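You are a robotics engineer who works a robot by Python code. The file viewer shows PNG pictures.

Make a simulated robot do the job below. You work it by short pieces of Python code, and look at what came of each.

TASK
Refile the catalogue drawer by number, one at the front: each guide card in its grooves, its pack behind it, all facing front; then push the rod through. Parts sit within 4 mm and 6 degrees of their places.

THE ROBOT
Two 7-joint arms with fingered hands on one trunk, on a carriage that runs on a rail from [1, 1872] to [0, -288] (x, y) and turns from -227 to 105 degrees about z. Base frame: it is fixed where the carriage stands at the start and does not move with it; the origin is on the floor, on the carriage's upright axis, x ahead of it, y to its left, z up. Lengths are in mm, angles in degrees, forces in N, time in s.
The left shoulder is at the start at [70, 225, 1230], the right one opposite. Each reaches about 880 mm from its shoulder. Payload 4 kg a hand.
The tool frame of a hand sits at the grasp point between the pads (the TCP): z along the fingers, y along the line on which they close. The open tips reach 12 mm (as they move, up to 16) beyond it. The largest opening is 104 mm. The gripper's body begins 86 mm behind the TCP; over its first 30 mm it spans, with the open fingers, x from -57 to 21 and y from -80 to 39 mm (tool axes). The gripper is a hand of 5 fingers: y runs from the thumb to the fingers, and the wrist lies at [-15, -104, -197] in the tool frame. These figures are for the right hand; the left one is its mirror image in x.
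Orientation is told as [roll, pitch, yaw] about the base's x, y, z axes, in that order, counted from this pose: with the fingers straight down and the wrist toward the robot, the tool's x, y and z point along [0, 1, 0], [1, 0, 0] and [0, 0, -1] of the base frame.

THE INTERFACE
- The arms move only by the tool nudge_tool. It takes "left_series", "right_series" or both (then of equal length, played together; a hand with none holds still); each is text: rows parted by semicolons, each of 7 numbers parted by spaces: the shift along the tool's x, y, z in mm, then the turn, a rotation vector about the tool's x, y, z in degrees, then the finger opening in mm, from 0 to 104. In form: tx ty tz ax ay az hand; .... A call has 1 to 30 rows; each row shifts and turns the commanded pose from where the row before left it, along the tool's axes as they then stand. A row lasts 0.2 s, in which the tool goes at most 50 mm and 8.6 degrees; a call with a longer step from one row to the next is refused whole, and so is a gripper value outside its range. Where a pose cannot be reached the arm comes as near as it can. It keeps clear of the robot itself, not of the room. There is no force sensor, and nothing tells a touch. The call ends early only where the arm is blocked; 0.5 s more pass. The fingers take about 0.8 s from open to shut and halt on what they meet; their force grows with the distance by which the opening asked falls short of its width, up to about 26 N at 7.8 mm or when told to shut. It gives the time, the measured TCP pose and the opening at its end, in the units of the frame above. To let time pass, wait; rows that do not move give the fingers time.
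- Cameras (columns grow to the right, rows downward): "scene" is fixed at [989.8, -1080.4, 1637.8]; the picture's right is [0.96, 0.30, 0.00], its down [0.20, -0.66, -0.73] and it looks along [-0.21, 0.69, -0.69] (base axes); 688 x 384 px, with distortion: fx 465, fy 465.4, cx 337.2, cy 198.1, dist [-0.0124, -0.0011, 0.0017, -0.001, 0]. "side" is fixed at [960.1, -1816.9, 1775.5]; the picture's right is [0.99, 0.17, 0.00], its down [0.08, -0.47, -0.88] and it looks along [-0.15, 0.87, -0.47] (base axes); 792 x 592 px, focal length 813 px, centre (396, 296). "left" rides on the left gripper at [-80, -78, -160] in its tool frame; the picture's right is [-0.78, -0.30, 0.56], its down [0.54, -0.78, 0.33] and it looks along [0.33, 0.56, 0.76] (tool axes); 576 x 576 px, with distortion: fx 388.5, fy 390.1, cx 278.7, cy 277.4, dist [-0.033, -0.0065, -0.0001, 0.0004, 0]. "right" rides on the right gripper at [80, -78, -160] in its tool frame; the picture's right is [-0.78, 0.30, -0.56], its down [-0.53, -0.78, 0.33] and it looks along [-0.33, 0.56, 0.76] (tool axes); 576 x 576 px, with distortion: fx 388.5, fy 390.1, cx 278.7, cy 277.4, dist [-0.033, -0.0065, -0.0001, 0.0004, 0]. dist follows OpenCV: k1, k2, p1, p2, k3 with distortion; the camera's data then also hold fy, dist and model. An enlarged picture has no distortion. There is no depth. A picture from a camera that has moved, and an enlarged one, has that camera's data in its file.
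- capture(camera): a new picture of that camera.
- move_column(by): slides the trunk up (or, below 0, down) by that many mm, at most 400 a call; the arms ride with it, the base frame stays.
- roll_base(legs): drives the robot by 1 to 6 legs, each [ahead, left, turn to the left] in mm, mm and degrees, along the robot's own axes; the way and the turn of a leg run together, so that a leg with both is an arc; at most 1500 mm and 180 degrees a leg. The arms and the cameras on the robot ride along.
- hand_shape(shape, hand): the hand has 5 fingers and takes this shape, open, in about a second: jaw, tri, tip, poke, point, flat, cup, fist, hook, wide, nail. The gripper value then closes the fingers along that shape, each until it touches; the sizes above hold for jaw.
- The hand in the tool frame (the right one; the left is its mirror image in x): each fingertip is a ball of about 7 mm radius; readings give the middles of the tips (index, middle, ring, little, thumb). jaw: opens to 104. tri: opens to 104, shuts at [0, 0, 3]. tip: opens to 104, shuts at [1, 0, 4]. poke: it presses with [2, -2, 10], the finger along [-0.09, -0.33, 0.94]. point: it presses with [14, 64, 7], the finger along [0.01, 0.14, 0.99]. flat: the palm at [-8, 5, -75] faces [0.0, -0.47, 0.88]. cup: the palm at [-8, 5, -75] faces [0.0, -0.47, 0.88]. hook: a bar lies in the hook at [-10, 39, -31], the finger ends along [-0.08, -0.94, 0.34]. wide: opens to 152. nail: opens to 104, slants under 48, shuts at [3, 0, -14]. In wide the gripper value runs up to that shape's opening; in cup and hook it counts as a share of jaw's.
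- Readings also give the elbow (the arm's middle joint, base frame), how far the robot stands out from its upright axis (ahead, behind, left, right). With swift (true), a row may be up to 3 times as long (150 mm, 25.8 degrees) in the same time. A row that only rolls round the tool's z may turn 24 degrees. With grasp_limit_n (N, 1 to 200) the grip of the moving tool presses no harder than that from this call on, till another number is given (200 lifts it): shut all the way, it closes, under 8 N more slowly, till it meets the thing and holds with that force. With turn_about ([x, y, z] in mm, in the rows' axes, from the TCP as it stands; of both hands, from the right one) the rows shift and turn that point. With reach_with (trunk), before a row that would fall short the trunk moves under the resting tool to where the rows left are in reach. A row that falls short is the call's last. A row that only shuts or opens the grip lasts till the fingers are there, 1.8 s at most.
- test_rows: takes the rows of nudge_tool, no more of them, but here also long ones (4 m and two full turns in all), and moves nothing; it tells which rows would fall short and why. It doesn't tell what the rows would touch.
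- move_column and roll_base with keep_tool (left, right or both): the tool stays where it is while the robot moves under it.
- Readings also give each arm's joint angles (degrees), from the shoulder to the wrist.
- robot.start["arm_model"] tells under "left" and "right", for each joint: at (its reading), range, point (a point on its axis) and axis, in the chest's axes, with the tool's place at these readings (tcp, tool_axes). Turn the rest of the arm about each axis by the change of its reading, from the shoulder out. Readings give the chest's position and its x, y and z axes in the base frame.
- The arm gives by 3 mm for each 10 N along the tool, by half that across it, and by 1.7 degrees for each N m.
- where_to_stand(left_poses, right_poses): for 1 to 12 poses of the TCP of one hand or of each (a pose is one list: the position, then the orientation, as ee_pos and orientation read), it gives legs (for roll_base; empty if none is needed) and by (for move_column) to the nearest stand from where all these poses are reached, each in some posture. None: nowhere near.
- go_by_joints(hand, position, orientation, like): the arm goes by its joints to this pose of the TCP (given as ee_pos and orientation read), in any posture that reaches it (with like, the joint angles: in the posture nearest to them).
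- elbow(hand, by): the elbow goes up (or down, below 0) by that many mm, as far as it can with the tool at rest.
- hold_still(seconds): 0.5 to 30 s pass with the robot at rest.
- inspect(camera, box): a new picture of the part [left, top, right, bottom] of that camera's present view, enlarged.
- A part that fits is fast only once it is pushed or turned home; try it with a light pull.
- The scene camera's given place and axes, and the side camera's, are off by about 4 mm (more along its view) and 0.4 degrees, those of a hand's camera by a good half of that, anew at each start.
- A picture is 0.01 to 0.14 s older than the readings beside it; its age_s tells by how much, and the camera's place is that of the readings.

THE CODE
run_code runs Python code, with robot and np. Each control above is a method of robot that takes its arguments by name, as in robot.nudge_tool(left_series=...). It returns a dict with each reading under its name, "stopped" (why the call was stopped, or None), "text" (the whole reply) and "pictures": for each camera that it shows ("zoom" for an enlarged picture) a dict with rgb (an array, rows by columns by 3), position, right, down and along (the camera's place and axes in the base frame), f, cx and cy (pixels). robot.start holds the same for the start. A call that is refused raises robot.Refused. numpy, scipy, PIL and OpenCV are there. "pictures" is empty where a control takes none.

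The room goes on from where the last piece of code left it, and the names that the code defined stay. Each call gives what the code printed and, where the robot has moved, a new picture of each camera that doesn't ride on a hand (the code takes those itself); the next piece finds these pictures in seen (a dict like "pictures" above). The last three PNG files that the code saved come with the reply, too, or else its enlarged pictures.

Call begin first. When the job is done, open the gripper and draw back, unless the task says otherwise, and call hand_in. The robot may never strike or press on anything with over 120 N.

Request:
begin()

```text
The code runs in /workdir/runs/start0.
time_s: 0.0
left_ee_pos: [614.8, -92.4, 1117.3]
left_orientation: [0.1, -0.1, 0.1]
left_opening: 103.8
left_shape: jaw
left_fingertips: [[-5.7, 57.8, 3.4], [11.1, 59.4, 3.6], [28.2, 59.7, 0.1], [43.0, 57.0, -19.5], [-0.3, -58.3, 1.9]]
left_joint angles: [89.0, 1.5, -73.6, 77.3, 49.7, -93.8, 68.8]
left_elbow: [410.5, 213.7, 1229.2]
right_ee_pos: [360.7, -482.2, 1203.7]
right_orientation: [-0.1, 0.0, 0.0]
right_opening: 103.6
right_shape: jaw
right_fingertips: [[5.9, 57.7, 2.5], [-10.9, 59.2, 4.5], [-28.1, 58.4, 0.8], [-42.6, 56.7, -19.0], [-0.2, -59.3, 2.1]]
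right_joint angles: [2.2, 70.7, 51.7, 118.7, 82.9, -110.7, 13.9]
right_elbow: [85.6, -548.8, 1133.2]
trunk travel left (down, up): [-725.0, 215.0]
robot x, y, heading: [-3.5, -2.5, 0.0]
stands out: [690.0, 228.0, 2092.0, 617.0]
chest position: [0.0, -1.0, 1229.0]
chest axes: [[1.0, 0.0, 0.0], [0.0, 1.0, 0.0], [0.0, 0.0, 1.0]]
at 0 s; pictures: scene, side
```

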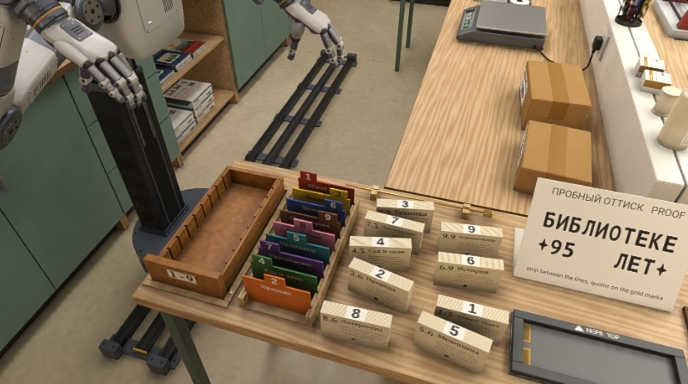

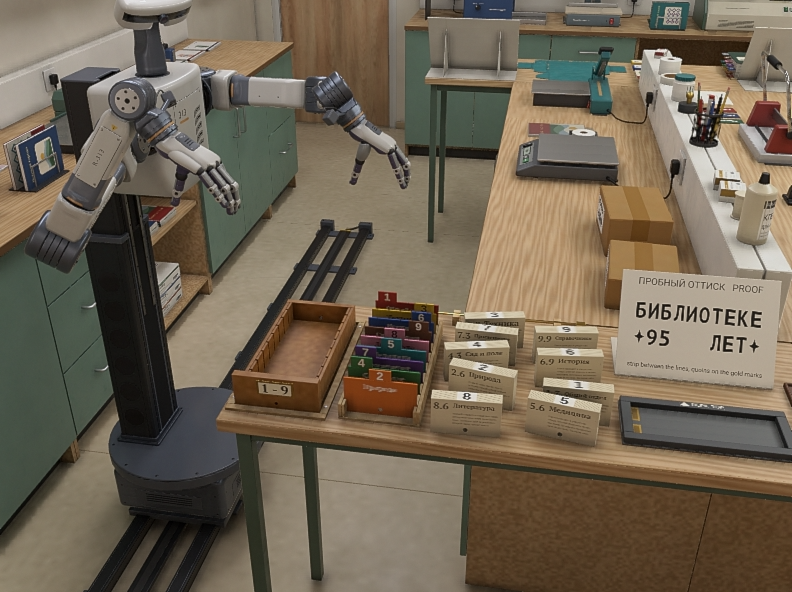

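```python
import json, os
from PIL import Image
print({k:(v if k not in('pictures','text') else None) for k,v in robot.start.items()})
for k,p in robot.start['pictures'].items():
    print(k,{a:(b if a!='rgb' else b.shape) for a,b in p.items()})
r=robot.inspect(camera='scene',box=[120,140,370,340]); 
p=r['pictures']['zoom'];print({a:(b if a!='rgb' else b.shape) for a,b in p.items()})
Image.fromarray(p['rgb']).save('a.png')
r=robot.inspect(camera='scene',box=[300,170,540,384]); Image.fromarray(r['pictures']['zoom']['rgb']).save('b.png')
r=robot.inspect(camera='side',box=[210,270,470,460]); Image.fromarray(r['pictures']['zoom']['rgb']).save('c.png')
```

```text
{'stopped': None, 'text': None, 'time_s': 0.0, 'left_ee_pos': [614.8, -92.4, 1117.3], 'left_orientation': [0.1, -0.1, 0.1], 'left_opening': 103.8, 'left_shape': 'jaw', 'left_fingertips': [[-5.7, 57.8, 3.4], [11.1, 59.4, 3.6], [28.2, 59.7, 0.1], [43.0, 57.0, -19.5], [-0.3, -58.3, 1.9]], 'left_joint angles': [89.0, 1.5, -73.6, 77.3, 49.7, -93.8, 68.8], 'left_elbow': [410.5, 213.7, 1229.2], 'right_ee_pos': [360.7, -482.2, 1203.7], 'right_orientation': [-0.1, 0.0, 0.0], 'right_opening': 103.6, 'right_shape': 'jaw', 'right_fingertips': [[5.9, 57.7, 2.5], [-10.9, 59.2, 4.5], [-28.1, 58.4, 0.8], [-42.6, 56.7, -19.0], [-0.2, -59.3, 2.1]], 'right_joint angles': [2.2, 70.7, 51.7, 118.7, 82.9, -110.7, 13.9], 'right_elbow': [85.6, -548.8, 1133.2], 'trunk travel left (down, up)': [-725.0, 215.0], 'robot x, y, heading': [-3.5, -2.5, 0.0], 'stands out': [690.0, 228.0, 2092.0, 617.0], 'chest position': [0.0, -1.0, 1229.0], 'chest axes': [[1.0, 0.0, 0.0], [0.0, 1.0, 0.0], [0.0, 0.0, 1.0]], 'pictures': None, 'arm_model': {'left': {'at': [89.02, 1.55, -73.61, 77.31, 49.7, -93.85, 68.76], 'range': [[-66.0, 170.0], [-23.0, 147.0], [-147.0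, 147.0], [2.0, 144.0], [-164.0, 164.0], [-115.0, 115.0], [-172.0, 172.0]], 'point': [[70.0, 155.0, 0.0], [70.0, 225.0, 0.0], [171.9, 227.7, -1.7], [410.4, 215.0, -0.2], [455.3, 124.5, 26.0], [509.6, -77.7, 85.0], [542.7, -77.7, 41.1]], 'axis': [[0.0, -1.0, 0.0], [0.0171, 0.0, 0.9999], [-0.9995, -0.027, 0.017], [-0.0087, -0.2821, -0.9593], [-0.2496, 0.9296, -0.2711], [-0.7442, -0.3633, -0.5606], [-0.6015, -0.0007, 0.7989]], 'slides': [False, False, False, False, False, False, False], 'tcp': [614.0, -92.6, -112.3], 'tool_axes': [[-0.0013, 1.0, -0.0002], [1.0, 0.0013, -0.0004], [-0.0004, -0.0002, -1.0]]}, 'right': {'at': [2.22, 70.69, 51.71, 118.69, 82.89, -110.73, 13.95], 'range': [[-66.0, 170.0], [-23.0, 147.0], [-147.0, 147.0], [2.0, 144.0], [-164.0, 164.0], [-115.0, 115.0], [-172.0, 172.0]], 'point': [[70.0, -155.0, 0.0], [70.0, -225.0, 0.0], [71.3, -321.3, -33.7], [86.1, -551.1, -97.1], [144.4, -547.0, -10.6], [255.8, -498.0, 169.8], [288.9, -498.0, 125.8]], 'axis': [[0.0, -1.0, 0.0], [-0.9992, 0.0, -0.0388], [0.0128, -0.9438, -0.3304], [-0.8069, -0.2049, 0.554], [0.5118, 0.2255, 0.829], [0.1926, -0.9705, 0.1451], [0.6019, 0.0001, -0.7986]], 'slides': [False, False, False, False, False, False, False], 'tcp': [360.3, -483.0, -27.5], 'tool_axes': [[-0.0002, 1.0, 0.0], [1.0, 0.0002, 0.0001], [0.0001, 0.0, -1.0]]}}}
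scene {'position': array([  989.8, -1080.4,  1637.8]), 'right': array([0.9552, 0.296 , 0.    ]), 'down': array([ 0.2038, -0.6576, -0.7253]), 'along': array([-0.2147,  0.6928, -0.6885]), 'f': 465.0, 'cx': 337.2, 'cy': 198.1, 'fy': 465.4, 'dist': array([-0.0124, -0.0011,  0.0017, -0.001 ,  0.    ]), 'model': 'radial', 'age_s': 0.099, 'rgb': (384, 688, 3)}
right {'position': array([ 281.6, -402.3, 1363.4]), 'right': array([ 0.2963, -0.7753,  0.5578]), 'down': array([-0.7763, -0.5356, -0.3322]), 'along': array([ 0.5564, -0.3346, -0.7606]), 'f': 388.5, 'cx': 278.7, 'cy': 277.4, 'fy': 390.1, 'dist': array([-0.033 , -0.0065, -0.0001,  0.0004,  0.    ]), 'model': 'radial', 'age_s': 0.036, 'rgb': (576, 576, 3)}
left {'position': array([ 537. , -174. , 1276.3]), 'right': array([-0.2953, -0.7763, -0.5569]), 'down': array([-0.7775,  0.534 , -0.3323]), 'along': array([ 0.5553,  0.3349, -0.7613]), 'f': 388.5, 'cx': 278.7, 'cy': 277.4, 'fy': 390.1, 'dist': array([-0.033 , -0.0065, -0.0001,  0.0004,  0.    ]), 'model': 'radial', 'age_s': 0.023, 'rgb': (576, 576, 3)}
side {'position': array([  960.1, -1816.9,  1775.5]), 'right': array([0.9852, 0.1715, 0.    ]), 'down': array([ 0.0813, -0.4673, -0.8804]), 'along': array([-0.151 ,  0.8673, -0.4743]), 'f': 813.3, 'cx': 396.0, 'cy': 296.0, 'age_s': 0.064, 'rgb': (592, 792, 3)}
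{'position': array([  989.8, -1080.4,  1637.8]), 'right': array([0.9552, 0.296 , 0.    ]), 'down': array([ 0.2038, -0.6576, -0.7253]), 'along': array([-0.2147,  0.6928, -0.6885]), 'f': 887.9, 'cx': 520.3, 'cy': 111.3, 'age_s': 0.099, 'rgb': (382, 688, 3)}
at 0 s; pictures: a.png, b.png, c.png
```

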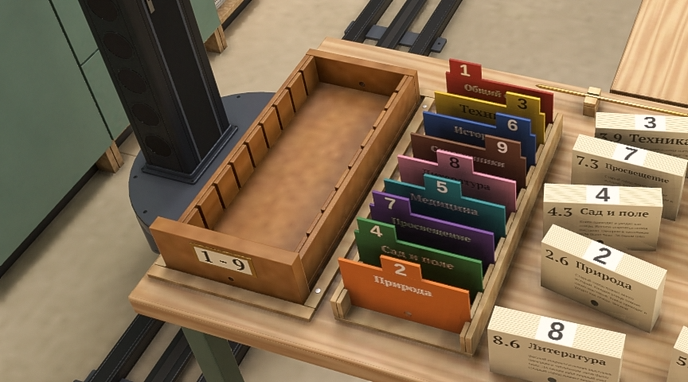

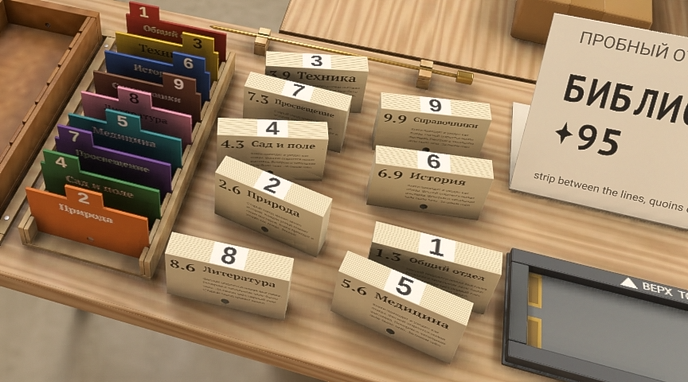

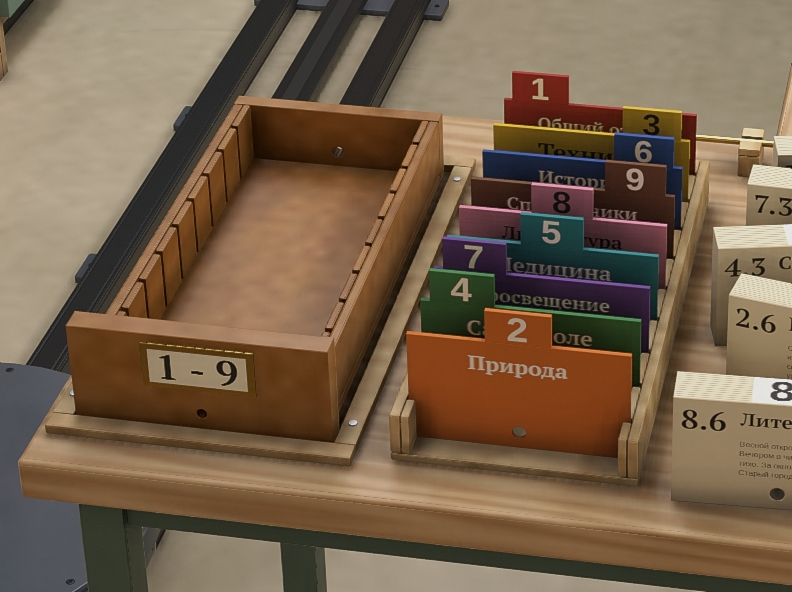

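```python
r=robot.inspect(camera='scene',box=[340,165,520,245]); Image.fromarray(r['pictures']['zoom']['rgb']).save('a.png')
r=robot.capture(camera='left'); Image.fromarray(r['pictures']['left']['rgb']).save('b.png')
r=robot.capture(camera='right'); Image.fromarray(r['pictures']['right']['rgb']).save('c.png')
print(r['text'])
```

```text
taken
at 0 s; pictures: a.png, b.png, c.png
```

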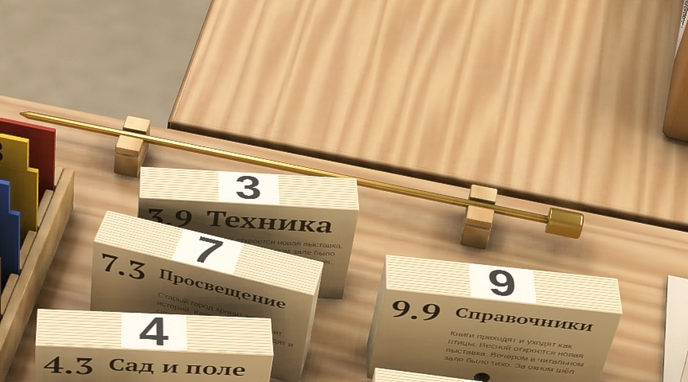

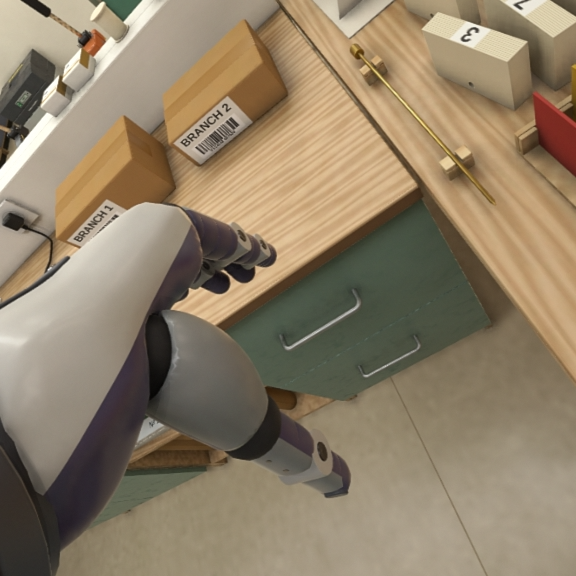

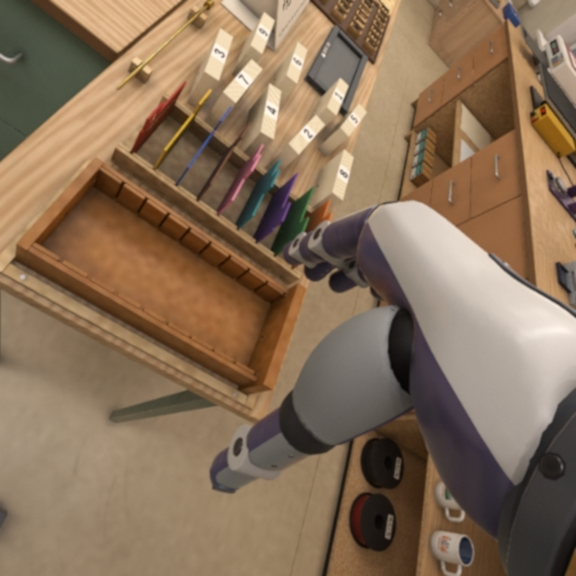

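```python
import cv2, pickle, time
from scipy.spatial.transform import Rotation as Rot
from scipy.optimize import least_squares
np.set_printoptions(precision=2,suppress=True,linewidth=160)
def camK(p):
    return np.array([[p['f'],0,p['cx']],[0,p.get('fy',p['f']),p['cy']],[0,0,1.]])
def camR(p):
    R=np.array([p['right'],p['down'],p['along']],float)
    u,s,vt=np.linalg.svd(R); return u@vt
def ray(p,uv):
    d=np.array(p.get('dist',np.zeros(5)),float)
    n=cv2.undistortPoints(np.array([[uv]],float),camK(p),d)[0,0]
    v=camR(p).T@np.array([n[0],n[1],1.]); return np.array(p['position'],float),v/np.linalg.norm(v)
def proj(p,X):
    X=np.atleast_2d(np.array(X,float))
    Xc=(X-p['position'])@camR(p).T
    uv,_=cv2.projectPoints(Xc,np.zeros(3),np.zeros(3),camK(p),np.array(p.get('dist',np.zeros(5)),float))
    return uv[:,0,:]
def onz(p,uv,z):
    o,v=ray(p,uv); return o+v*(z-o[2])/v[2]
def onplane(p,uv,P0,n):
    o,v=ray(p,uv); n=np.array(n,float); return o+v*((np.array(P0)-o)@n)/(v@n)
def tri(obs):
    A=np.zeros((3,3));b=np.zeros(3)
    rs=[ray(p,uv) for p,uv in obs]
    for o,v in rs:
        M=np.eye(3)-np.outer(v,v);A+=M;b+=M@o
    X=np.linalg.solve(A,b)
    return X,[float(np.linalg.norm(np.cross(X-o,v))) for o,v in rs]
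def zoom(cam,box,name=None):
    p=robot.inspect(camera=cam,box=[int(b) for b in box])['pictures']['zoom']
    if name: Image.fromarray(p['rgb']).save(name)
    return p
def cap(cam,name=None):
    p=robot.capture(camera=cam)['pictures'][cam]
    if name: Image.fromarray(p['rgb']).save(name)
    return p
S1=zoom('scene',[120,150,330,320],'a.png')
D1=zoom('side',[210,285,380,425],'b.png')
R1=zoom('right',[0,130,330,430],'c.png')
```

```text
at 0 s; pictures: a.png, b.png, c.png
```

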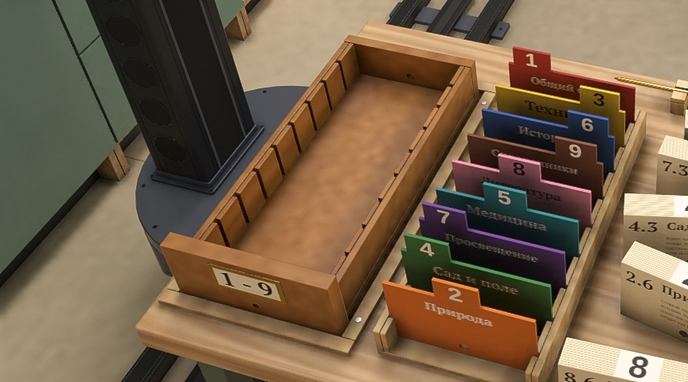

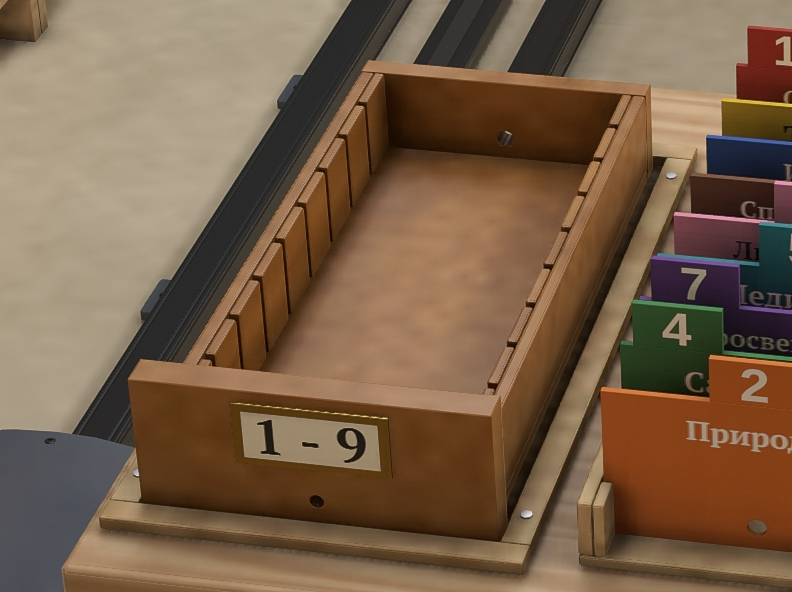

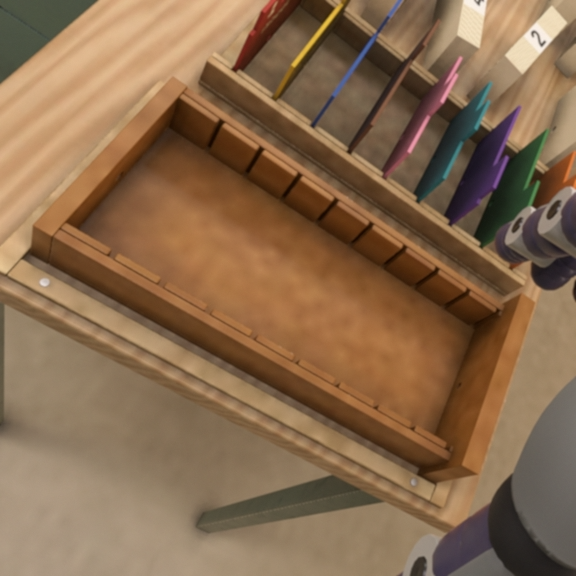

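```python
pts={'FL':[(S1,(161,243)),(D1,(129,377)),(R1,(476,473))],
'FR':[(S1,(329,289)),(D1,(494,416)),(R1,(535,297))],
'BL':[(S1,(352,35)),(D1,(369,61)),(R1,(33,227))],
'BR':[(S1,(476,62)),(D1,(650,87)),(R1,(174,77))],
'holeF':[(S1,(255,307)),(D1,(317,501))],
'holeB':[(S1,(410,77)),(D1,(506,138)),(R1,(122,174))],
'screwFR':[(S1,(359,320)),(D1,(527,514))],
'screwBR':[(S1,(484,102)),(D1,(671,175))],
'screwFL':[(R1,(414,482)),(D1,(137,472))],
}
for k,v in pts.items():
    X,e=tri(v);print(k,X,np.round(e,1))
```

```text
FL [ 449.33 -637.58  930.93] [8.2 7.  4. ]
FR [ 615.49 -639.76  932.79] [6.7 6.5 1.4]
BL [ 457.36 -300.19  904.52] [10.1 10.   3.7]
BR [ 609.27 -303.38  906.67] [9.1 8.9 1.5]
holeF [ 538.82 -649.84  887.72] [6.8 6.8]
holeB [ 533.62 -315.04  875.4 ] [9.2 8.7 1.5]
screwFR [ 627.7  -630.47  878.72] [6.6 6.6]
screwBR [ 630.88 -343.35  884.13] [7. 7.]
screwFL [ 436.95 -618.71  873.52] [1.4 1.4]
at 0 s; pictures: none, as the robot has not moved
```

```python
sc=robot.start['pictures']['scene']; sd=robot.start['pictures']['side']; rc=robot.start['pictures']['right']; lc=robot.start['pictures']['left']
P={3:((405,204),(494,315),(219,53)),7:((394,220),(487,328),(245,79)),4:((381,242),(475,344),(272,107)),2:((381,274),(483,367),(308,133)),8:((356,313),(467,396),(343,174)),
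9:((471,229),(566,329),(264,29)),6:((470,259),(569,352),(297,58)),1:((472,307),(579,385),(337,94)),5:((455,330),(564,400),(355,120))}
for k,(a,b,c) in P.items():
    X,e=tri([(sc,a),(sd,b),(rc,c)]);print(k,X,np.round(e,1))
print(tri([(lc,(356,50)),(rc,(209,5)),(sc,(489,214))]))
print(tri([(lc,(494,203)),(rc,(117,88)),(sc,(353,190))]))
print(robot.where_to_stand.__doc__)
```

```text
3 [ 912.29 -339.24  935.48] [7.1 6.5 1.4]
7 [ 901.02 -397.76  938.12] [5.6 5.2 1.2]
4 [ 886.43 -463.11  938.64] [8.5 7.6 3.1]
2 [ 905.55 -542.27  937.65] [6.4 6.5 1.8]
8 [ 883.72 -638.82  937.17] [5.2 5.7 3.1]
9 [1058.37 -374.64  939.8 ] [7.2 4.5 3.9]
6 [1063.9  -456.98  939.18] [5.6 3.9 3.9]
1 [1078.48 -566.22  937.23] [3.8 3.3 1.2]
5 [1052.04 -624.7   940.3 ] [4.9 5.1 3.4]
(array([1103.13, -255.86,  874.29]), [0.7546344937724051, 1.584362786203617, 2.316183094055926])
(array([ 769.93, -253.22,  856.98]), [9.707114550339805, 7.8569782032711855, 5.064591822900122])
None
at 0 s; pictures: none, as the robot has not moved
```

```python
AM=robot.start['arm_model']
R0=np.array([[0,1,0],[1,0,0],[0,0,-1.]]).T
def ori2R(o): return Rot.from_euler('xyz',o,degrees=True).as_matrix()@R0
def R2ori(R): return Rot.from_matrix(R@R0.T).as_euler('xyz',degrees=True)
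def rotv(ax,deg): 
    ax=np.array(ax,float); return Rot.from_rotvec(ax/np.linalg.norm(ax)*np.radians(deg)).as_matrix()
def fk(hand,q):
    m=AM[hand]; R=np.eye(3); t=np.zeros(3); pts=[]
    for i in range(7):
        p=np.array(m['point'][i]); Ri=rotv(m['axis'][i],q[i]-m['at'][i])
        pts.append(R@p+t)
        t=R@(p-Ri@p)+t; R=R@Ri
    return R@np.array(m['tcp'])+t, R@np.array(m['tool_axes']).T, pts
def ik(hand,pos,R,base=(0,-288,0),cz=1229,q0=None,n=12,seed=0,margin=4):
    Rb=rotv([0,0,1],base[2]); pc=Rb.T@(np.array(pos)-[base[0],base[1],cz]); Rc=Rb.T@R
    rg=np.array(AM[hand]['range']); lo=rg[:,0]+margin; hi=rg[:,1]-margin
    def res(q):
        p,Rr,_=fk(hand,q); return np.r_[p-pc,200*Rot.from_matrix(Rr@Rc.T).as_rotvec(),0.002*(q-(lo+hi)/2)*100/(hi-lo)]
    rng=np.random.default_rng(seed); out=[]
    for i in range(n):
        qq=np.clip(q0,lo+.1,hi-.1) if (q0 is not None and i==0) else rng.uniform(lo,hi)
        s=least_squares(res,qq,bounds=(lo,hi),max_nfev=60)
        e=np.linalg.norm(s.fun[:6]); out.append((round(e,1),s.x.round(0),(Rb@fk(hand,s.x)[2][3]+[base[0],base[1],cz]).round(0)))
    out.sort(key=lambda a:a[0]); return out
def Rdown(yaw,tilt=0,pitch=0):
    # tilt about the tool's y (closing) axis, pitch about tool's x
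    return ori2R([0,0,yaw])@rotv([0,1,0],tilt)@rotv([1,0,0],pitch)
print(Rdown(-90,45))
for pos,t in [((530,-470,950),0),((890,-400,925),0),((890,-630,925),0),((890,-630,925),30),((1060,-375,925),60),((1030,-566,925),60),((1010,-620,925),60)]:
    try:
        w=robot.where_to_stand(right_poses=[list(pos)+list(R2ori(Rdown(-90,t)))])
        print(pos,t,w['text'] if isinstance(w,dict) else w)
    except Exception as e: print(e)
```

```text
[[ 0.71  0.    0.71]
 [ 0.   -1.    0.  ]
 [ 0.71  0.   -0.71]]
(530, -470, 950) 0 legs: []
by: 0.0
(890, -400, 925) 0 legs: None
by: None
(890, -630, 925) 0 legs: None
by: None
(890, -630, 925) 30 legs: [[-0.2, -288.7, 0.0], [0.0, 0.0, 60.0]]
by: -100.0
(1060, -375, 925) 60 legs: None
by: None
(1030, -566, 925) 60 legs: None
by: None
(1010, -620, 925) 60 legs: [[-0.2, -288.7, 0.0], [0.0, 0.0, 60.0]]
by: -200.0
at 0 s; pictures: scene, side
```

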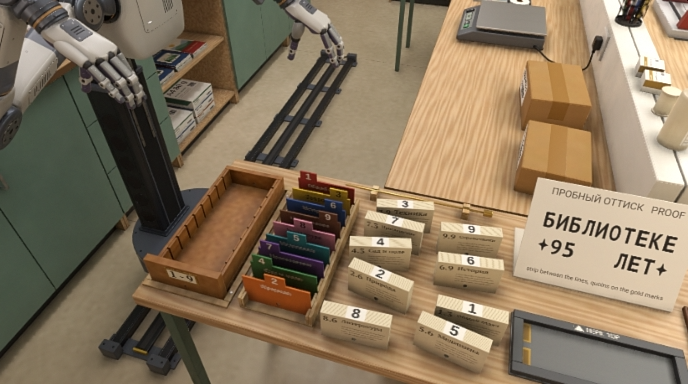

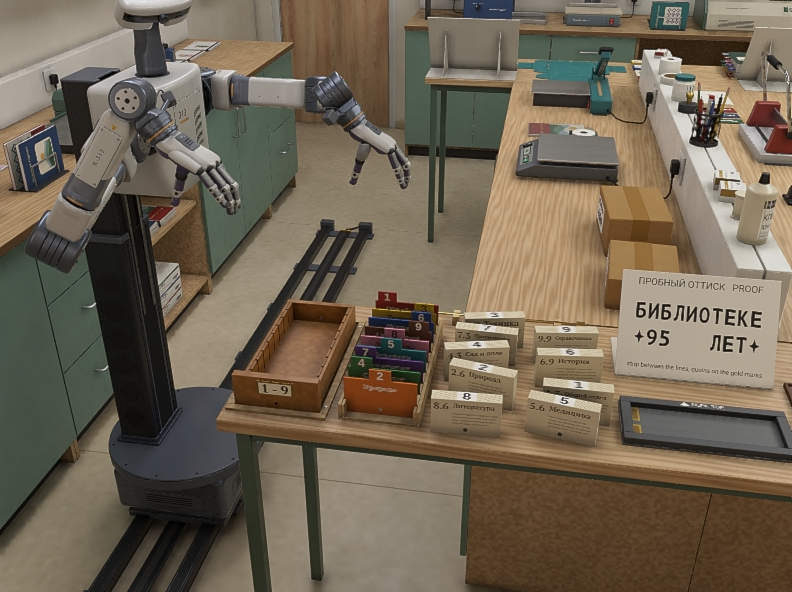

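```python
t0=time.time()
for pos in [(890,-400,925),(890,-630,925),(1060,-375,925),(1020,-375,925),(1030,-566,925),(1010,-620,925)]:
  for t in [15,30,45,60,75]:
    best=None
    for h in [60]:
        R=Rdown(-90,t); w=np.array(pos)+R@[-15,-104,-197]
        sh=np.array([0,-288,0])+rotv([0,0,1],h)@[70,-225,0]
        print(pos,t,'wrist',w.round(0),'dist',np.linalg.norm((w-sh)[:2]).round(0))
print(ik('right',(1010,-620,925),Rdown(-90,60),(0,-288,60),1030,n=4)[:3],time.time()-t0)
```

```text
(890, -400, 925) 15 wrist [ 825. -296. 1111.] dist 596.0
(890, -400, 925) 30 wrist [ 779. -296. 1088.] dist 550.0
(890, -400, 925) 45 wrist [ 740. -296. 1054.] dist 512.0
(890, -400, 925) 60 wrist [ 712. -296. 1011.] dist 484.0
(890, -400, 925) 75 wrist [ 696. -296.  961.] dist 468.0
(890, -630, 925) 15 wrist [ 825. -526. 1111.] dist 623.0
(890, -630, 925) 30 wrist [ 779. -526. 1088.] dist 579.0
(890, -630, 925) 45 wrist [ 740. -526. 1054.] dist 543.0
(890, -630, 925) 60 wrist [ 712. -526. 1011.] dist 517.0
(890, -630, 925) 75 wrist [ 696. -526.  961.] dist 502.0
(1060, -375, 925) 15 wrist [ 995. -271. 1111.] dist 768.0
(1060, -375, 925) 30 wrist [ 949. -271. 1088.] dist 722.0
(1060, -375, 925) 45 wrist [ 910. -271. 1054.] dist 684.0
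(1060, -375, 925) 60 wrist [ 882. -271. 1011.] dist 656.0
(1060, -375, 925) 75 wrist [ 866. -271.  961.] dist 640.0
(1020, -375, 925) 15 wrist [ 955. -271. 1111.] dist 728.0
(1020, -375, 925) 30 wrist [ 909. -271. 1088.] dist 682.0
(1020, -375, 925) 45 wrist [ 870. -271. 1054.] dist 644.0
(1020, -375, 925) 60 wrist [ 842. -271. 1011.] dist 616.0
(1020, -375, 925) 75 wrist [ 826. -271.  961.] dist 600.0
(1030, -566, 925) 15 wrist [ 965. -462. 1111.] dist 745.0
(1030, -566, 925) 30 wrist [ 919. -462. 1088.] dist 699.0
(1030, -566, 925) 45 wrist [ 880. -462. 1054.] dist 662.0
(1030, -566, 925) 60 wrist [ 852. -462. 1011.] dist 634.0
(1030, -566, 925) 75 wrist [ 836. -462.  961.] dist 618.0
(1010, -620, 925) 15 wrist [ 945. -516. 1111.] dist 736.0
(1010, -620, 925) 30 wrist [ 899. -516. 1088.] dist 691.0
(1010, -620, 925) 45 wrist [ 860. -516. 1054.] dist 654.0
(1010, -620, 925) 60 wrist [ 832. -516. 1011.] dist 627.0
(1010, -620, 925) 75 wrist [ 816. -516.  961.] dist 612.0
[(np.float64(0.0), array([ 25.,  65.,  56.,  44., 154.,  52., -76.]), array([ 534., -441.,  916.])), (np.float64(0.0), array([ -11.,  107.,  -49.,   44., -110.,   33.,  -15.]), array([ 530., -479., 1112.])), (np.float64(92.1), array([  45.,   72.,   91.,    6., -160.,  -12., -168.]), array([ 546., -452.,  969.]))] 0.6563994884490967
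at 0 s; pictures: none, as the robot has not moved
```

```python
ST={'last':robot.start}
def upd(r):
    if 'right_ee_pos' in r: ST['last']=r
    return r
def pose(hand):
    r=ST['last']; return np.array(r[hand+'_ee_pos'],float), ori2R(r[hand+'_orientation'])
OPEN={'left':104.,'right':104.}
def mkrows(p0,R0_,way,step=25,astep=6):
    rows=[];p=p0.copy();R=R0_.copy()
    for w in way:
        p1=np.array(w[0],float);R1=w[1];g=w[2]; st=w[3] if len(w)>3 else step
        rv=Rot.from_matrix(R.T@R1).as_rotvec()
        n=max(1,int(np.ceil(max(np.linalg.norm(p1-p)/st,np.degrees(np.linalg.norm(rv))/astep)-1e-6)))
        dp=(p1-p)/n; dR=Rot.from_rotvec(rv/n).as_matrix()
        for i in range(n):
            rows.append(list(R.T@dp)+list(np.degrees(rv/n))+[g]); R=R@dR; p=p+dp
    return rows
def fmt(rows): return '; '.join(' '.join('%.3f'%v for v in r) for r in rows)
def send(hand,rows,**kw):
    for i in range(0,len(rows),30):
        r=upd(robot.nudge_tool(**{hand+'_series':fmt(rows[i:i+30])},**kw))
        OPEN[hand]=rows[i:i+30][-1][6]
        if r['stopped']: print('STOPPED',r['stopped']); break
    return r
def show(hand='right'):
    r=ST['last']; print(hand,'t',r['time_s'],'pos',r[hand+'_ee_pos'],'ori',r[hand+'_orientation'],'open',r[hand+'_opening'],'q',r[hand+'_joint angles'],'elb',r[hand+'_elbow'],'chest',r['chest position'],'base',r['robot x, y, heading'])
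def test(hand,way,step=45,astep=8):
    p,R=pose(hand); rows=mkrows(p,R,way,step,astep)
    return robot.test_rows(**{hand+'_series':fmt(rows[:30])})['text']
r=upd(robot.roll_base(legs=[[0,-286,0]]));print(r['text'])
```

```text
time_s: 2.7
left_ee_pos: [613.9, -379.4, 1117.9]
left_orientation: [0.0, -0.1, 0.1]
left_opening: 103.8
left_shape: jaw
left_fingertips: [[-5.7, 57.8, 3.4], [11.1, 59.4, 3.6], [28.2, 59.7, 0.1], [43.0, 57.0, -19.5], [-0.3, -58.3, 1.9]]
left_joint angles: [89.0, 1.5, -73.6, 77.3, 49.7, -93.9, 68.8]
left_elbow: [411.1, -72.3, 1233.7]
right_ee_pos: [359.9, -770.3, 1203.3]
right_orientation: [-0.1, 0.0, 0.0]
right_opening: 103.6
right_shape: jaw
right_fingertips: [[5.9, 57.7, 2.5], [-10.9, 59.2, 4.5], [-28.1, 58.4, 0.8], [-42.6, 56.7, -19.0], [-0.2, -59.3, 2.1]]
right_joint angles: [2.2, 70.7, 51.7, 118.7, 82.9, -110.7, 13.9]
right_elbow: [86.7, -839.6, 1133.0]
trunk travel left (down, up): [-725.0, 215.0]
robot x, y, heading: [-3.9, -288.9, 0.2]
stands out: [690.0, 228.0, 2380.0, 616.0]
chest position: [0.6, -287.2, 1230.5]
chest axes: [[1.0, 0.0, 0.0], [0.0, 1.0, -0.0008], [0.0, 0.0008, 1.0]]
at 3 s; pictures: scene, side
```

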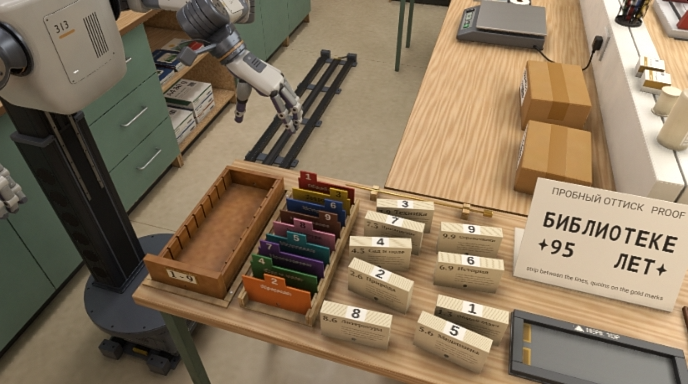

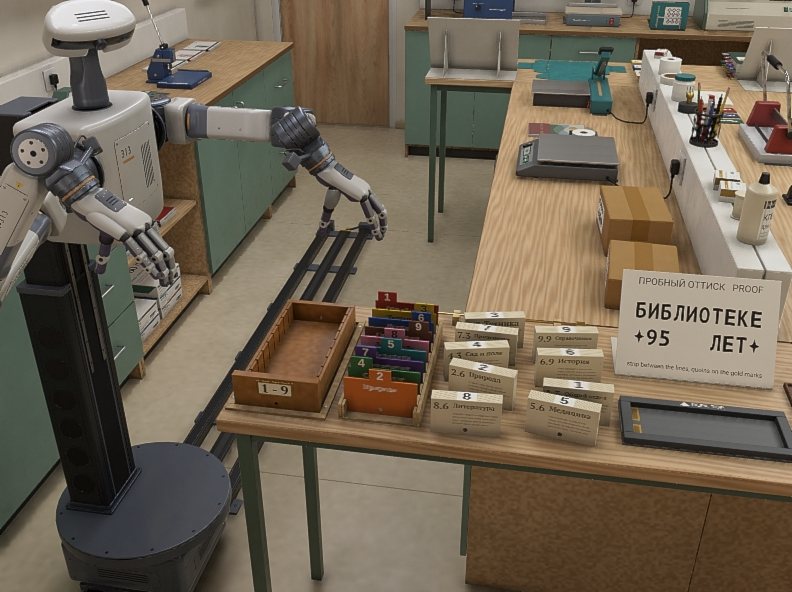

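```python
key=[((533,-330,950),0),((533,-620,950),0),((533,-330,1050),0),((533,-620,1050),0),((720,-350,950),0),((720,-620,1050),0),((890,-400,925),15),((890,-630,925),15)]
for h in [30,60]:
  for cz in [1229,1380]:
    print('heading',h,cz)
    for pos,t in key:
        o=ik('right',pos,Rdown(-90,t),(0,-288,h),cz,n=8)
        print(pos,t,[ (a[0],a[1].tolist(),a[2].tolist()) for a in o[:1]], sum(a[0]<1 for a in o))
```

```text
heading 30 1229
(533, -330, 950) 0 [(np.float64(0.0), [93.0, 48.0, -109.0, 108.0, -93.0, 111.0, 1.0], [503.0, -533.0, 1236.0])] 1
(533, -620, 950) 0 [(np.float64(0.0), [-20.0, 127.0, -25.0, 121.0, 82.0, -66.0, 157.0], [386.0, -643.0, 1410.0])] 5
(533, -330, 1050) 0 [(np.float64(0.0), [116.0, 46.0, -120.0, 110.0, -78.0, 111.0, -2.0], [487.0, -534.0, 1331.0])] 2
(533, -620, 1050) 0 [(np.float64(0.0), [104.0, -17.0, 99.0, 123.0, 67.0, 44.0, -157.0], [413.0, -218.0, 1306.0])] 6
(720, -350, 950) 0 [(np.float64(0.0), [55.0, -8.0, 32.0, 66.0, 108.0, 108.0, -101.0], [401.0, -272.0, 1048.0])] 6
(720, -620, 1050) 0 [(np.float64(0.0), [-41.0, 118.0, 18.0, 79.0, -95.0, 91.0, -56.0], [427.0, -644.0, 1342.0])] 6
(890, -400, 925) 15 [(np.float64(12.2), [76.0, 16.0, 10.0, 7.0, 134.0, 78.0, -66.0], [500.0, -372.0, 1169.0])] 0
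(890, -630, 925) 15 [(np.float64(3.6), [73.0, 35.0, 14.0, 7.0, 138.0, 68.0, -82.0], [506.0, -488.0, 1168.0])] 0
heading 30 1380
(533, -330, 950) 0 [(np.float64(0.0), [16.0, -19.0, 15.0, 96.0, 119.0, 111.0, -90.0], [216.0, -304.0, 1074.0])] 2
(533, -620, 950) 0 [(np.float64(0.0), [-2.0, 11.0, 34.0, 108.0, 152.0, 107.0, -103.0], [213.0, -512.0, 1048.0])] 7
(533, -330, 1050) 0 [(np.float64(0.0), [81.0, 47.0, -102.0, 106.0, -101.0, 111.0, 0.0], [501.0, -532.0, 1339.0])] 1
(533, -620, 1050) 0 [(np.float64(0.0), [-38.0, 75.0, 21.0, 118.0, -132.0, 110.0, -40.0], [308.0, -751.0, 1305.0])] 6
(720, -350, 950) 0 [(np.float64(0.0), [43.0, 9.0, 1.0, 50.0, 150.0, 107.0, -73.0], [410.0, -372.0, 1147.0])] 5
(720, -620, 1050) 0 [(np.float64(0.0), [38.0, 18.0, 37.0, 74.0, 133.0, 101.0, -115.0], [412.0, -445.0, 1137.0])] 7
(890, -400, 925) 15 [(np.float64(43.4), [63.0, 17.0, -7.0, 7.0, 153.0, 63.0, -57.0], [480.0, -381.0, 1247.0])] 0
(890, -630, 925) 15 [(np.float64(36.8), [57.0, 33.0, 16.0, 7.0, 140.0, 52.0, -72.0], [483.0, -489.0, 1245.0])] 0
heading 60 1229
(533, -330, 950) 0 [(np.float64(0.0), [56.0, 98.0, -76.0, 129.0, -97.0, 109.0, 3.0], [512.0, -529.0, 1250.0])] 7
(533, -620, 950) 0 [(np.float64(0.0), [18.0, 136.0, -96.0, 124.0, -107.0, 45.0, -25.0], [408.0, -530.0, 1448.0])] 6
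(533, -330, 1050) 0 [(np.float64(0.0), [131.0, -13.0, 122.0, 131.0, 16.0, 38.0, -90.0], [305.0, -85.0, 1442.0])] 6
(533, -620, 1050) 0 [(np.float64(0.0), [152.0, 28.0, 87.0, 126.0, -17.0, 9.0, -101.0], [452.0, -312.0, 1486.0])] 4
(720, -350, 950) 0 [(np.float64(0.0), [75.0, 92.0, -89.0, 91.0, -109.0, 108.0, -31.0], [529.0, -502.0, 1227.0])] 6
(720, -620, 1050) 0 [(np.float64(0.0), [62.0, 124.0, -80.0, 87.0, -107.0, 93.0, -64.0], [408.0, -618.0, 1313.0])] 6
(890, -400, 925) 15 [(np.float64(0.0), [98.0, 78.0, -127.0, 53.0, -109.0, 80.0, -43.0], [558.0, -431.0, 1228.0])] 6
(890, -630, 925) 15 [(np.float64(0.0), [103.0, 94.0, -134.0, 40.0, -109.0, 64.0, -66.0], [520.0, -517.0, 1213.0])] 8
heading 60 1380
(533, -330, 950) 0 [(np.float64(0.0), [73.0, 84.0, -119.0, 115.0, -109.0, 87.0, 8.0], [545.0, -468.0, 1356.0])] 4
(533, -620, 950) 0 [(np.float64(0.0), [41.0, 112.0, -119.0, 110.0, -124.0, 50.0, -8.0], [467.0, -572.0, 1459.0])] 8
(533, -330, 1050) 0 [(np.float64(0.0), [53.0, 95.0, -82.0, 126.0, -103.0, 102.0, 4.0], [522.0, -514.0, 1387.0])] 7
(533, -620, 1050) 0 [(np.float64(0.0), [7.0, 126.0, -95.0, 120.0, -114.0, 37.0, -11.0], [465.0, -504.0, 1563.0])] 7
(720, -350, 950) 0 [(np.float64(0.0), [82.0, 79.0, -125.0, 78.0, -101.0, 81.0, -25.0], [556.0, -436.0, 1358.0])] 4
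(720, -620, 1050) 0 [(np.float64(0.0), [75.0, 115.0, -109.0, 82.0, -113.0, 78.0, -54.0], [441.0, -606.0, 1406.0])] 8
(890, -400, 925) 15 [(np.float64(0.0), [63.0, 58.0, -132.0, 24.0, -77.0, 59.0, -47.0], [556.0, -338.0, 1282.0])] 6
(890, -630, 925) 15 [(np.float64(13.4), [30.0, 66.0, -124.0, 7.0, -44.0, 44.0, -75.0], [527.0, -434.0, 1243.0])] 0
at 3 s; pictures: none, as the robot has not moved
```

```python
def go(hand,pos=None,R=None,g=None,step=30,astep=6,d=None,**kw):
    p,Rc=pose(hand)
    if pos is None: pos=p
    pos=np.array(pos,float)
    if d is not None: pos=pos+np.array(d,float)
    if R is None: R=Rc
    if g is None: g=OPEN[hand]
    return send(hand,mkrows(p,Rc,[(pos,R,g)],step,astep),**kw)
print(test('left',[((520,-120,1200),Rdown(0),104)]))
print(test('right',[((480,-620,1120),Rdown(30),104)]))
```

```text
every row is in reach
left fingertips at the last pose, as now bent (base frame): [[578.0, -127.0, 1197.0], [579.0, -110.0, 1196.0], [580.0, -93.0, 1200.0], [577.0, -78.0, 1219.0], [461.0, -121.0, 1198.0]]
every row is in reach
right fingertips at the last pose, as now bent (base frame): [[528.0, -586.0, 1117.0], [537.0, -601.0, 1116.0], [545.0, -615.0, 1120.0], [551.0, -629.0, 1139.0], [429.0, -650.0, 1118.0]]
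at 3 s; pictures: scene, side
```

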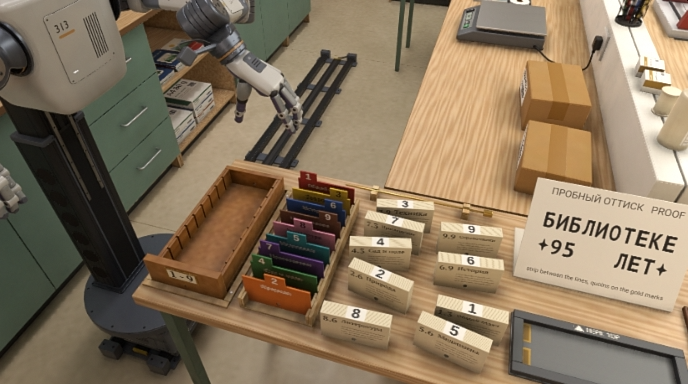

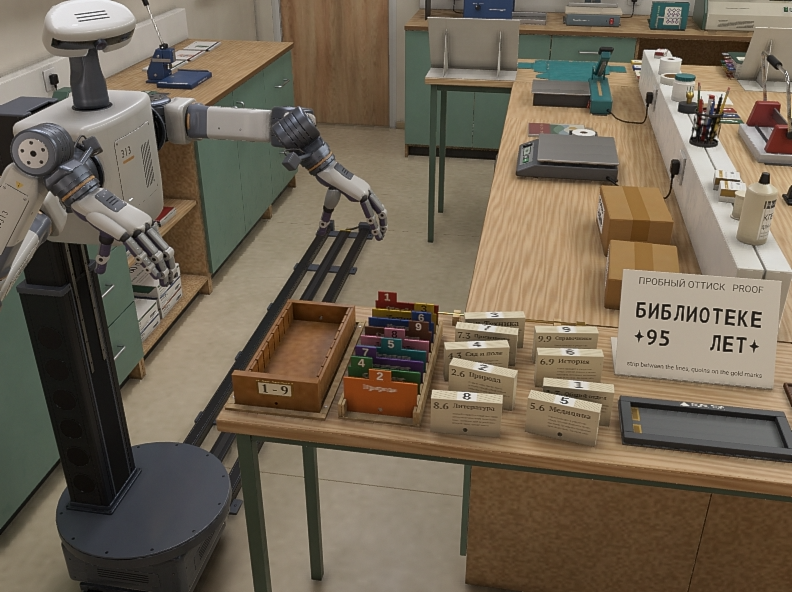

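```python
CAL=[]
def calcap(hand,name=None):
    p=cap(hand,name); r=ST['last']; CAL.append((hand,p,pose(hand))); return p
calcap('left','c.png')
go('left',(520,-120,1200),Rdown(0));show('left')
go('right',(480,-620,1120),Rdown(30));show('right')
p=calcap('right','a.png'); pp,RR=pose('right'); print((p['position']-pp)@RR, camR(p)@RR)
p=calcap('left','b.png')
```

```text
left t 5.1 pos [521.0, -121.6, 1199.1] ori [0.0, -0.1, 0.0] open 103.7 q [90.0, 44.4, -60.2, 116.2, 67.6, -102.5, 62.4] elb [325.0, 161.3, 1248.4] chest [0.3, -288.0, 1240.7] base [-3.9, -288.9, 0.2]
right t 7.0 pos [480.0, -619.9, 1119.2] ori [0.0, 0.0, 30.2] open 103.4 q [-16.9, 105.3, 23.9, 116.8, 104.4, -52.0, 2.3] elb [117.9, -840.3, 1316.6] chest [0.2, -287.6, 1230.2] base [-3.9, -288.9, 0.2]
[  80.71  -76.25 -162.  ] [[-0.78  0.29 -0.56]
 [-0.53 -0.78  0.33]
 [-0.33  0.56  0.76]]
at 7 s; pictures: scene, side, c.png, a.png, b.png
```

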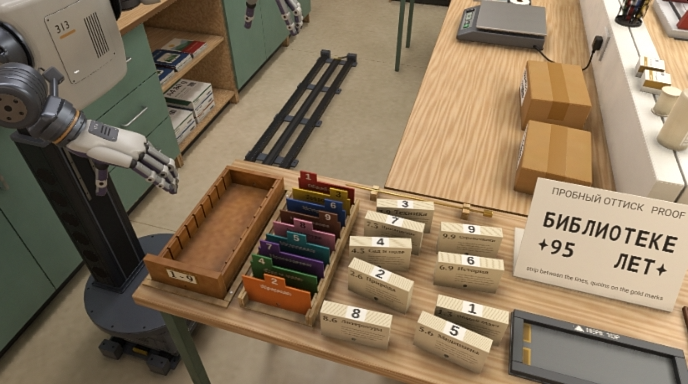

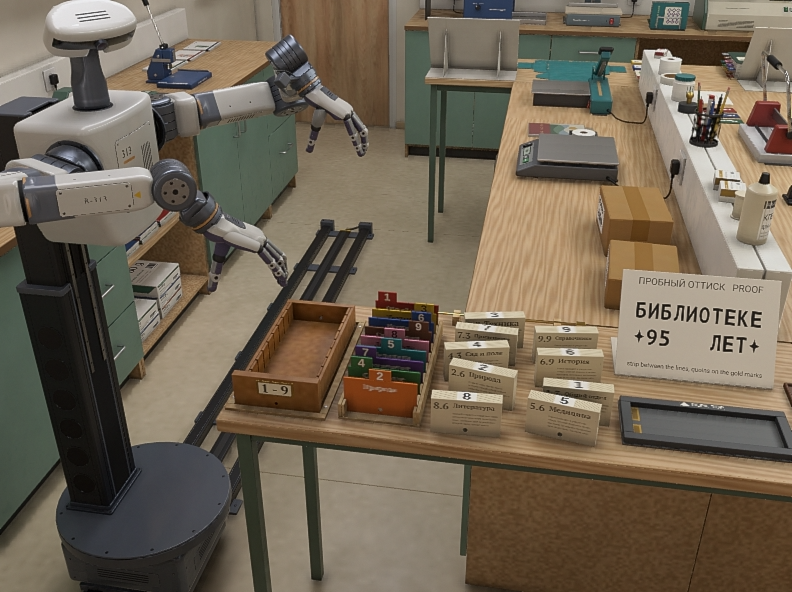

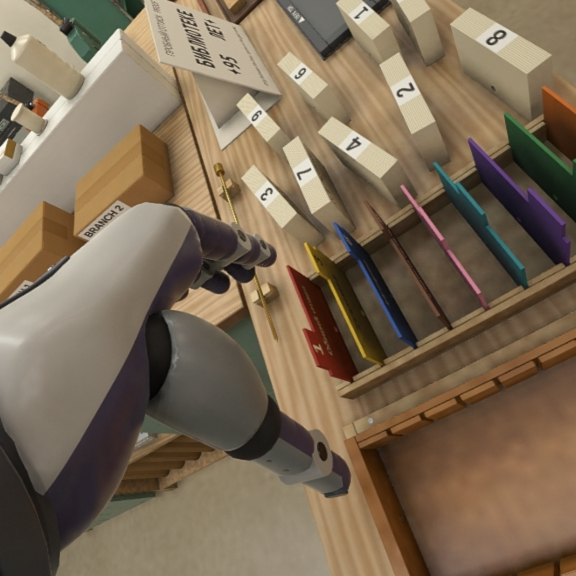

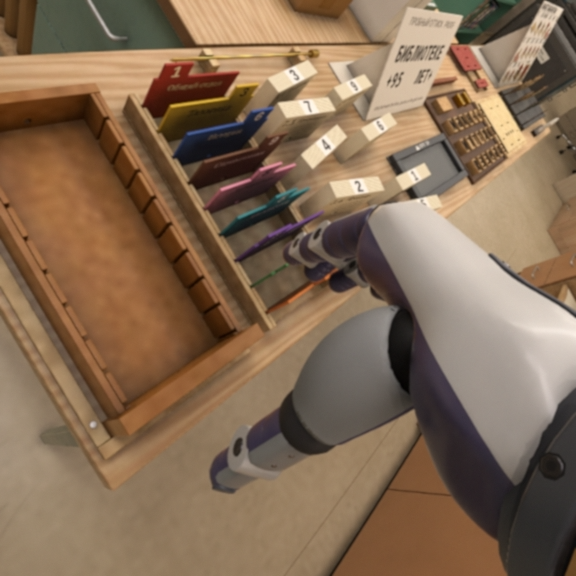

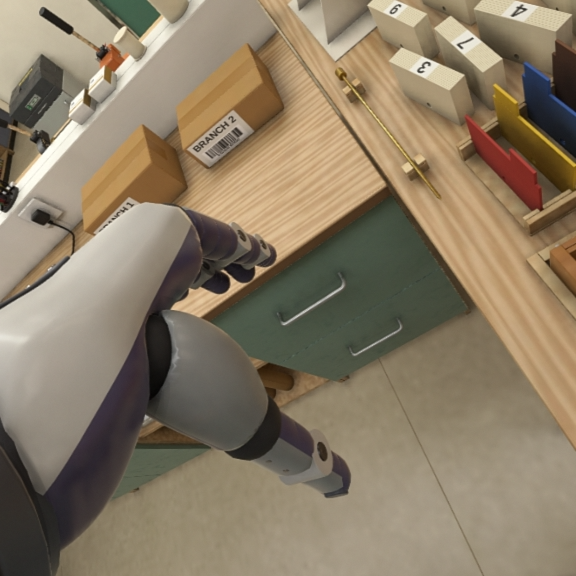

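```python
views=[((470,-480,1100),20),((450,-400,1080),0),((560,-470,1100),0),((650,-450,1100),20),((650,-560,1100),50),((560,-600,1080),70),((600,-620,1100),90),((530,-540,1060),90),((540,-450,1100),75)]
for i,(ps,yw) in enumerate(views):
    tx=test('right',[(ps,Rdown(yw),104)])
    if not tx.startswith('every'): print(i,tx); continue
    go('right',ps,Rdown(yw)); show()
    p=calcap('right'); pp,RR=pose('right'); print((p['position']-pp)@RR)
def sheet(ims,name,cols=3,sz=None):
    ims=[Image.fromarray(i) if not isinstance(i,Image.Image) else i for i in ims]
    w,h=sz or ims[0].size; rows=(len(ims)+cols-1)//cols
    S=Image.new('RGB',(w*cols,h*rows))
    for k,i in enumerate(ims): S.paste(i.resize((w,h)),(w*(k%cols),h*(k//cols)))
    S.save(name)
sheet([c[1]['rgb'] for c in CAL[3:]],'a.png',3,(400,400))
```

```text
right t 8.7 pos [470.8, -482.7, 1101.3] ori [0.2, 0.2, 19.7] open 103.4 q [-28.8, 131.6, 31.1, 129.9, 82.1, -38.3, 57.9] elb [196.5, -760.6, 1428.8] chest [-1.9, -289.7, 1231.7] base [-3.9, -289.0, 0.2]
[  81.6   -77.97 -159.44]
right t 10.1 pos [450.2, -397.4, 1079.0] ori [0.1, -0.2, 0.0] open 103.4 q [-45.8, 145.7, 53.1, 133.9, 70.0, -62.6, 102.6] elb [288.5, -692.2, 1423.0] chest [0.4, -287.4, 1231.3] base [-3.9, -288.9, 0.2]
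[  80.48  -78.84 -160.44]
right t 11.5 pos [561.4, -469.3, 1101.7] ori [0.2, -0.1, 0.1] open 103.4 q [-50.1, 136.7, 52.0, 114.1, 75.5, -56.3, 74.4] elb [275.1, -734.1, 1390.4] chest [-0.4, -287.6, 1231.4] base [-3.9, -289.0, 0.2]
[  81.1   -78.68 -159.66]
right t 12.8 pos [649.4, -450.6, 1100.2] ori [-0.1, -0.2, 20.3] open 103.4 q [-60.6, 142.5, 57.7, 91.0, 92.7, -44.6, 34.5] elb [318.8, -707.9, 1360.6] chest [1.2, -289.1, 1230.2] base [-3.9, -288.9, 0.2]
[  81.1   -76.18 -158.81]
right t 14.3 pos [650.6, -560.8, 1098.9] ori [-0.2, 0.0, 49.9] open 103.4 q [-64.4, 132.3, 59.3, 75.7, 129.8, -52.0, -35.7] elb [292.3, -754.8, 1323.6] chest [-0.6, -287.1, 1229.8] base [-3.9, -289.0, 0.2]
[  80.92  -77.11 -160.88]
right t 15.6 pos [557.2, -601.0, 1080.3] ori [-0.1, 0.3, 70.0] open 103.4 q [-56.7, 120.8, 50.3, 87.1, 138.9, -59.2, -60.5] elb [234.7, -797.8, 1324.1] chest [-1.0, -287.4, 1230.3] base [-3.9, -289.0, 0.2]
[  81.25  -77.13 -161.04]
right t 17.0 pos [602.1, -618.0, 1100.3] ori [0.4, -0.3, 89.8] open 103.4 q [-66.9, 133.1, 57.8, 60.3, 148.3, -81.6, -86.1] elb [295.2, -750.6, 1317.2] chest [-0.9, -287.2, 1230.3] base [-3.9, -288.9, 0.2]
[  82.53  -78.15 -158.74]
right t 18.3 pos [529.7, -541.9, 1060.7] ori [-0.3, 0.1, 89.8] open 103.4 q [-62.0, 125.2, 54.3, 90.7, 141.8, -62.8, -73.1] elb [261.6, -782.7, 1318.8] chest [-0.9, -287.2, 1230.3] base [-3.9, -288.9, 0.2]
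[  81.19  -76.97 -160.39]
right t 19.6 pos [539.3, -448.4, 1099.3] ori [0.1, 0.3, 75.3] open 103.4 q [-54.2, 134.7, 50.8, 97.6, 140.7, -47.9, -48.0] elb [280.4, -741.2, 1369.3] chest [-0.5, -287.5, 1231.4] base [-3.9, -288.9, 0.2]
[  80.04  -77.49 -160.36]
at 20 s; pictures: scene, side, a.png
```

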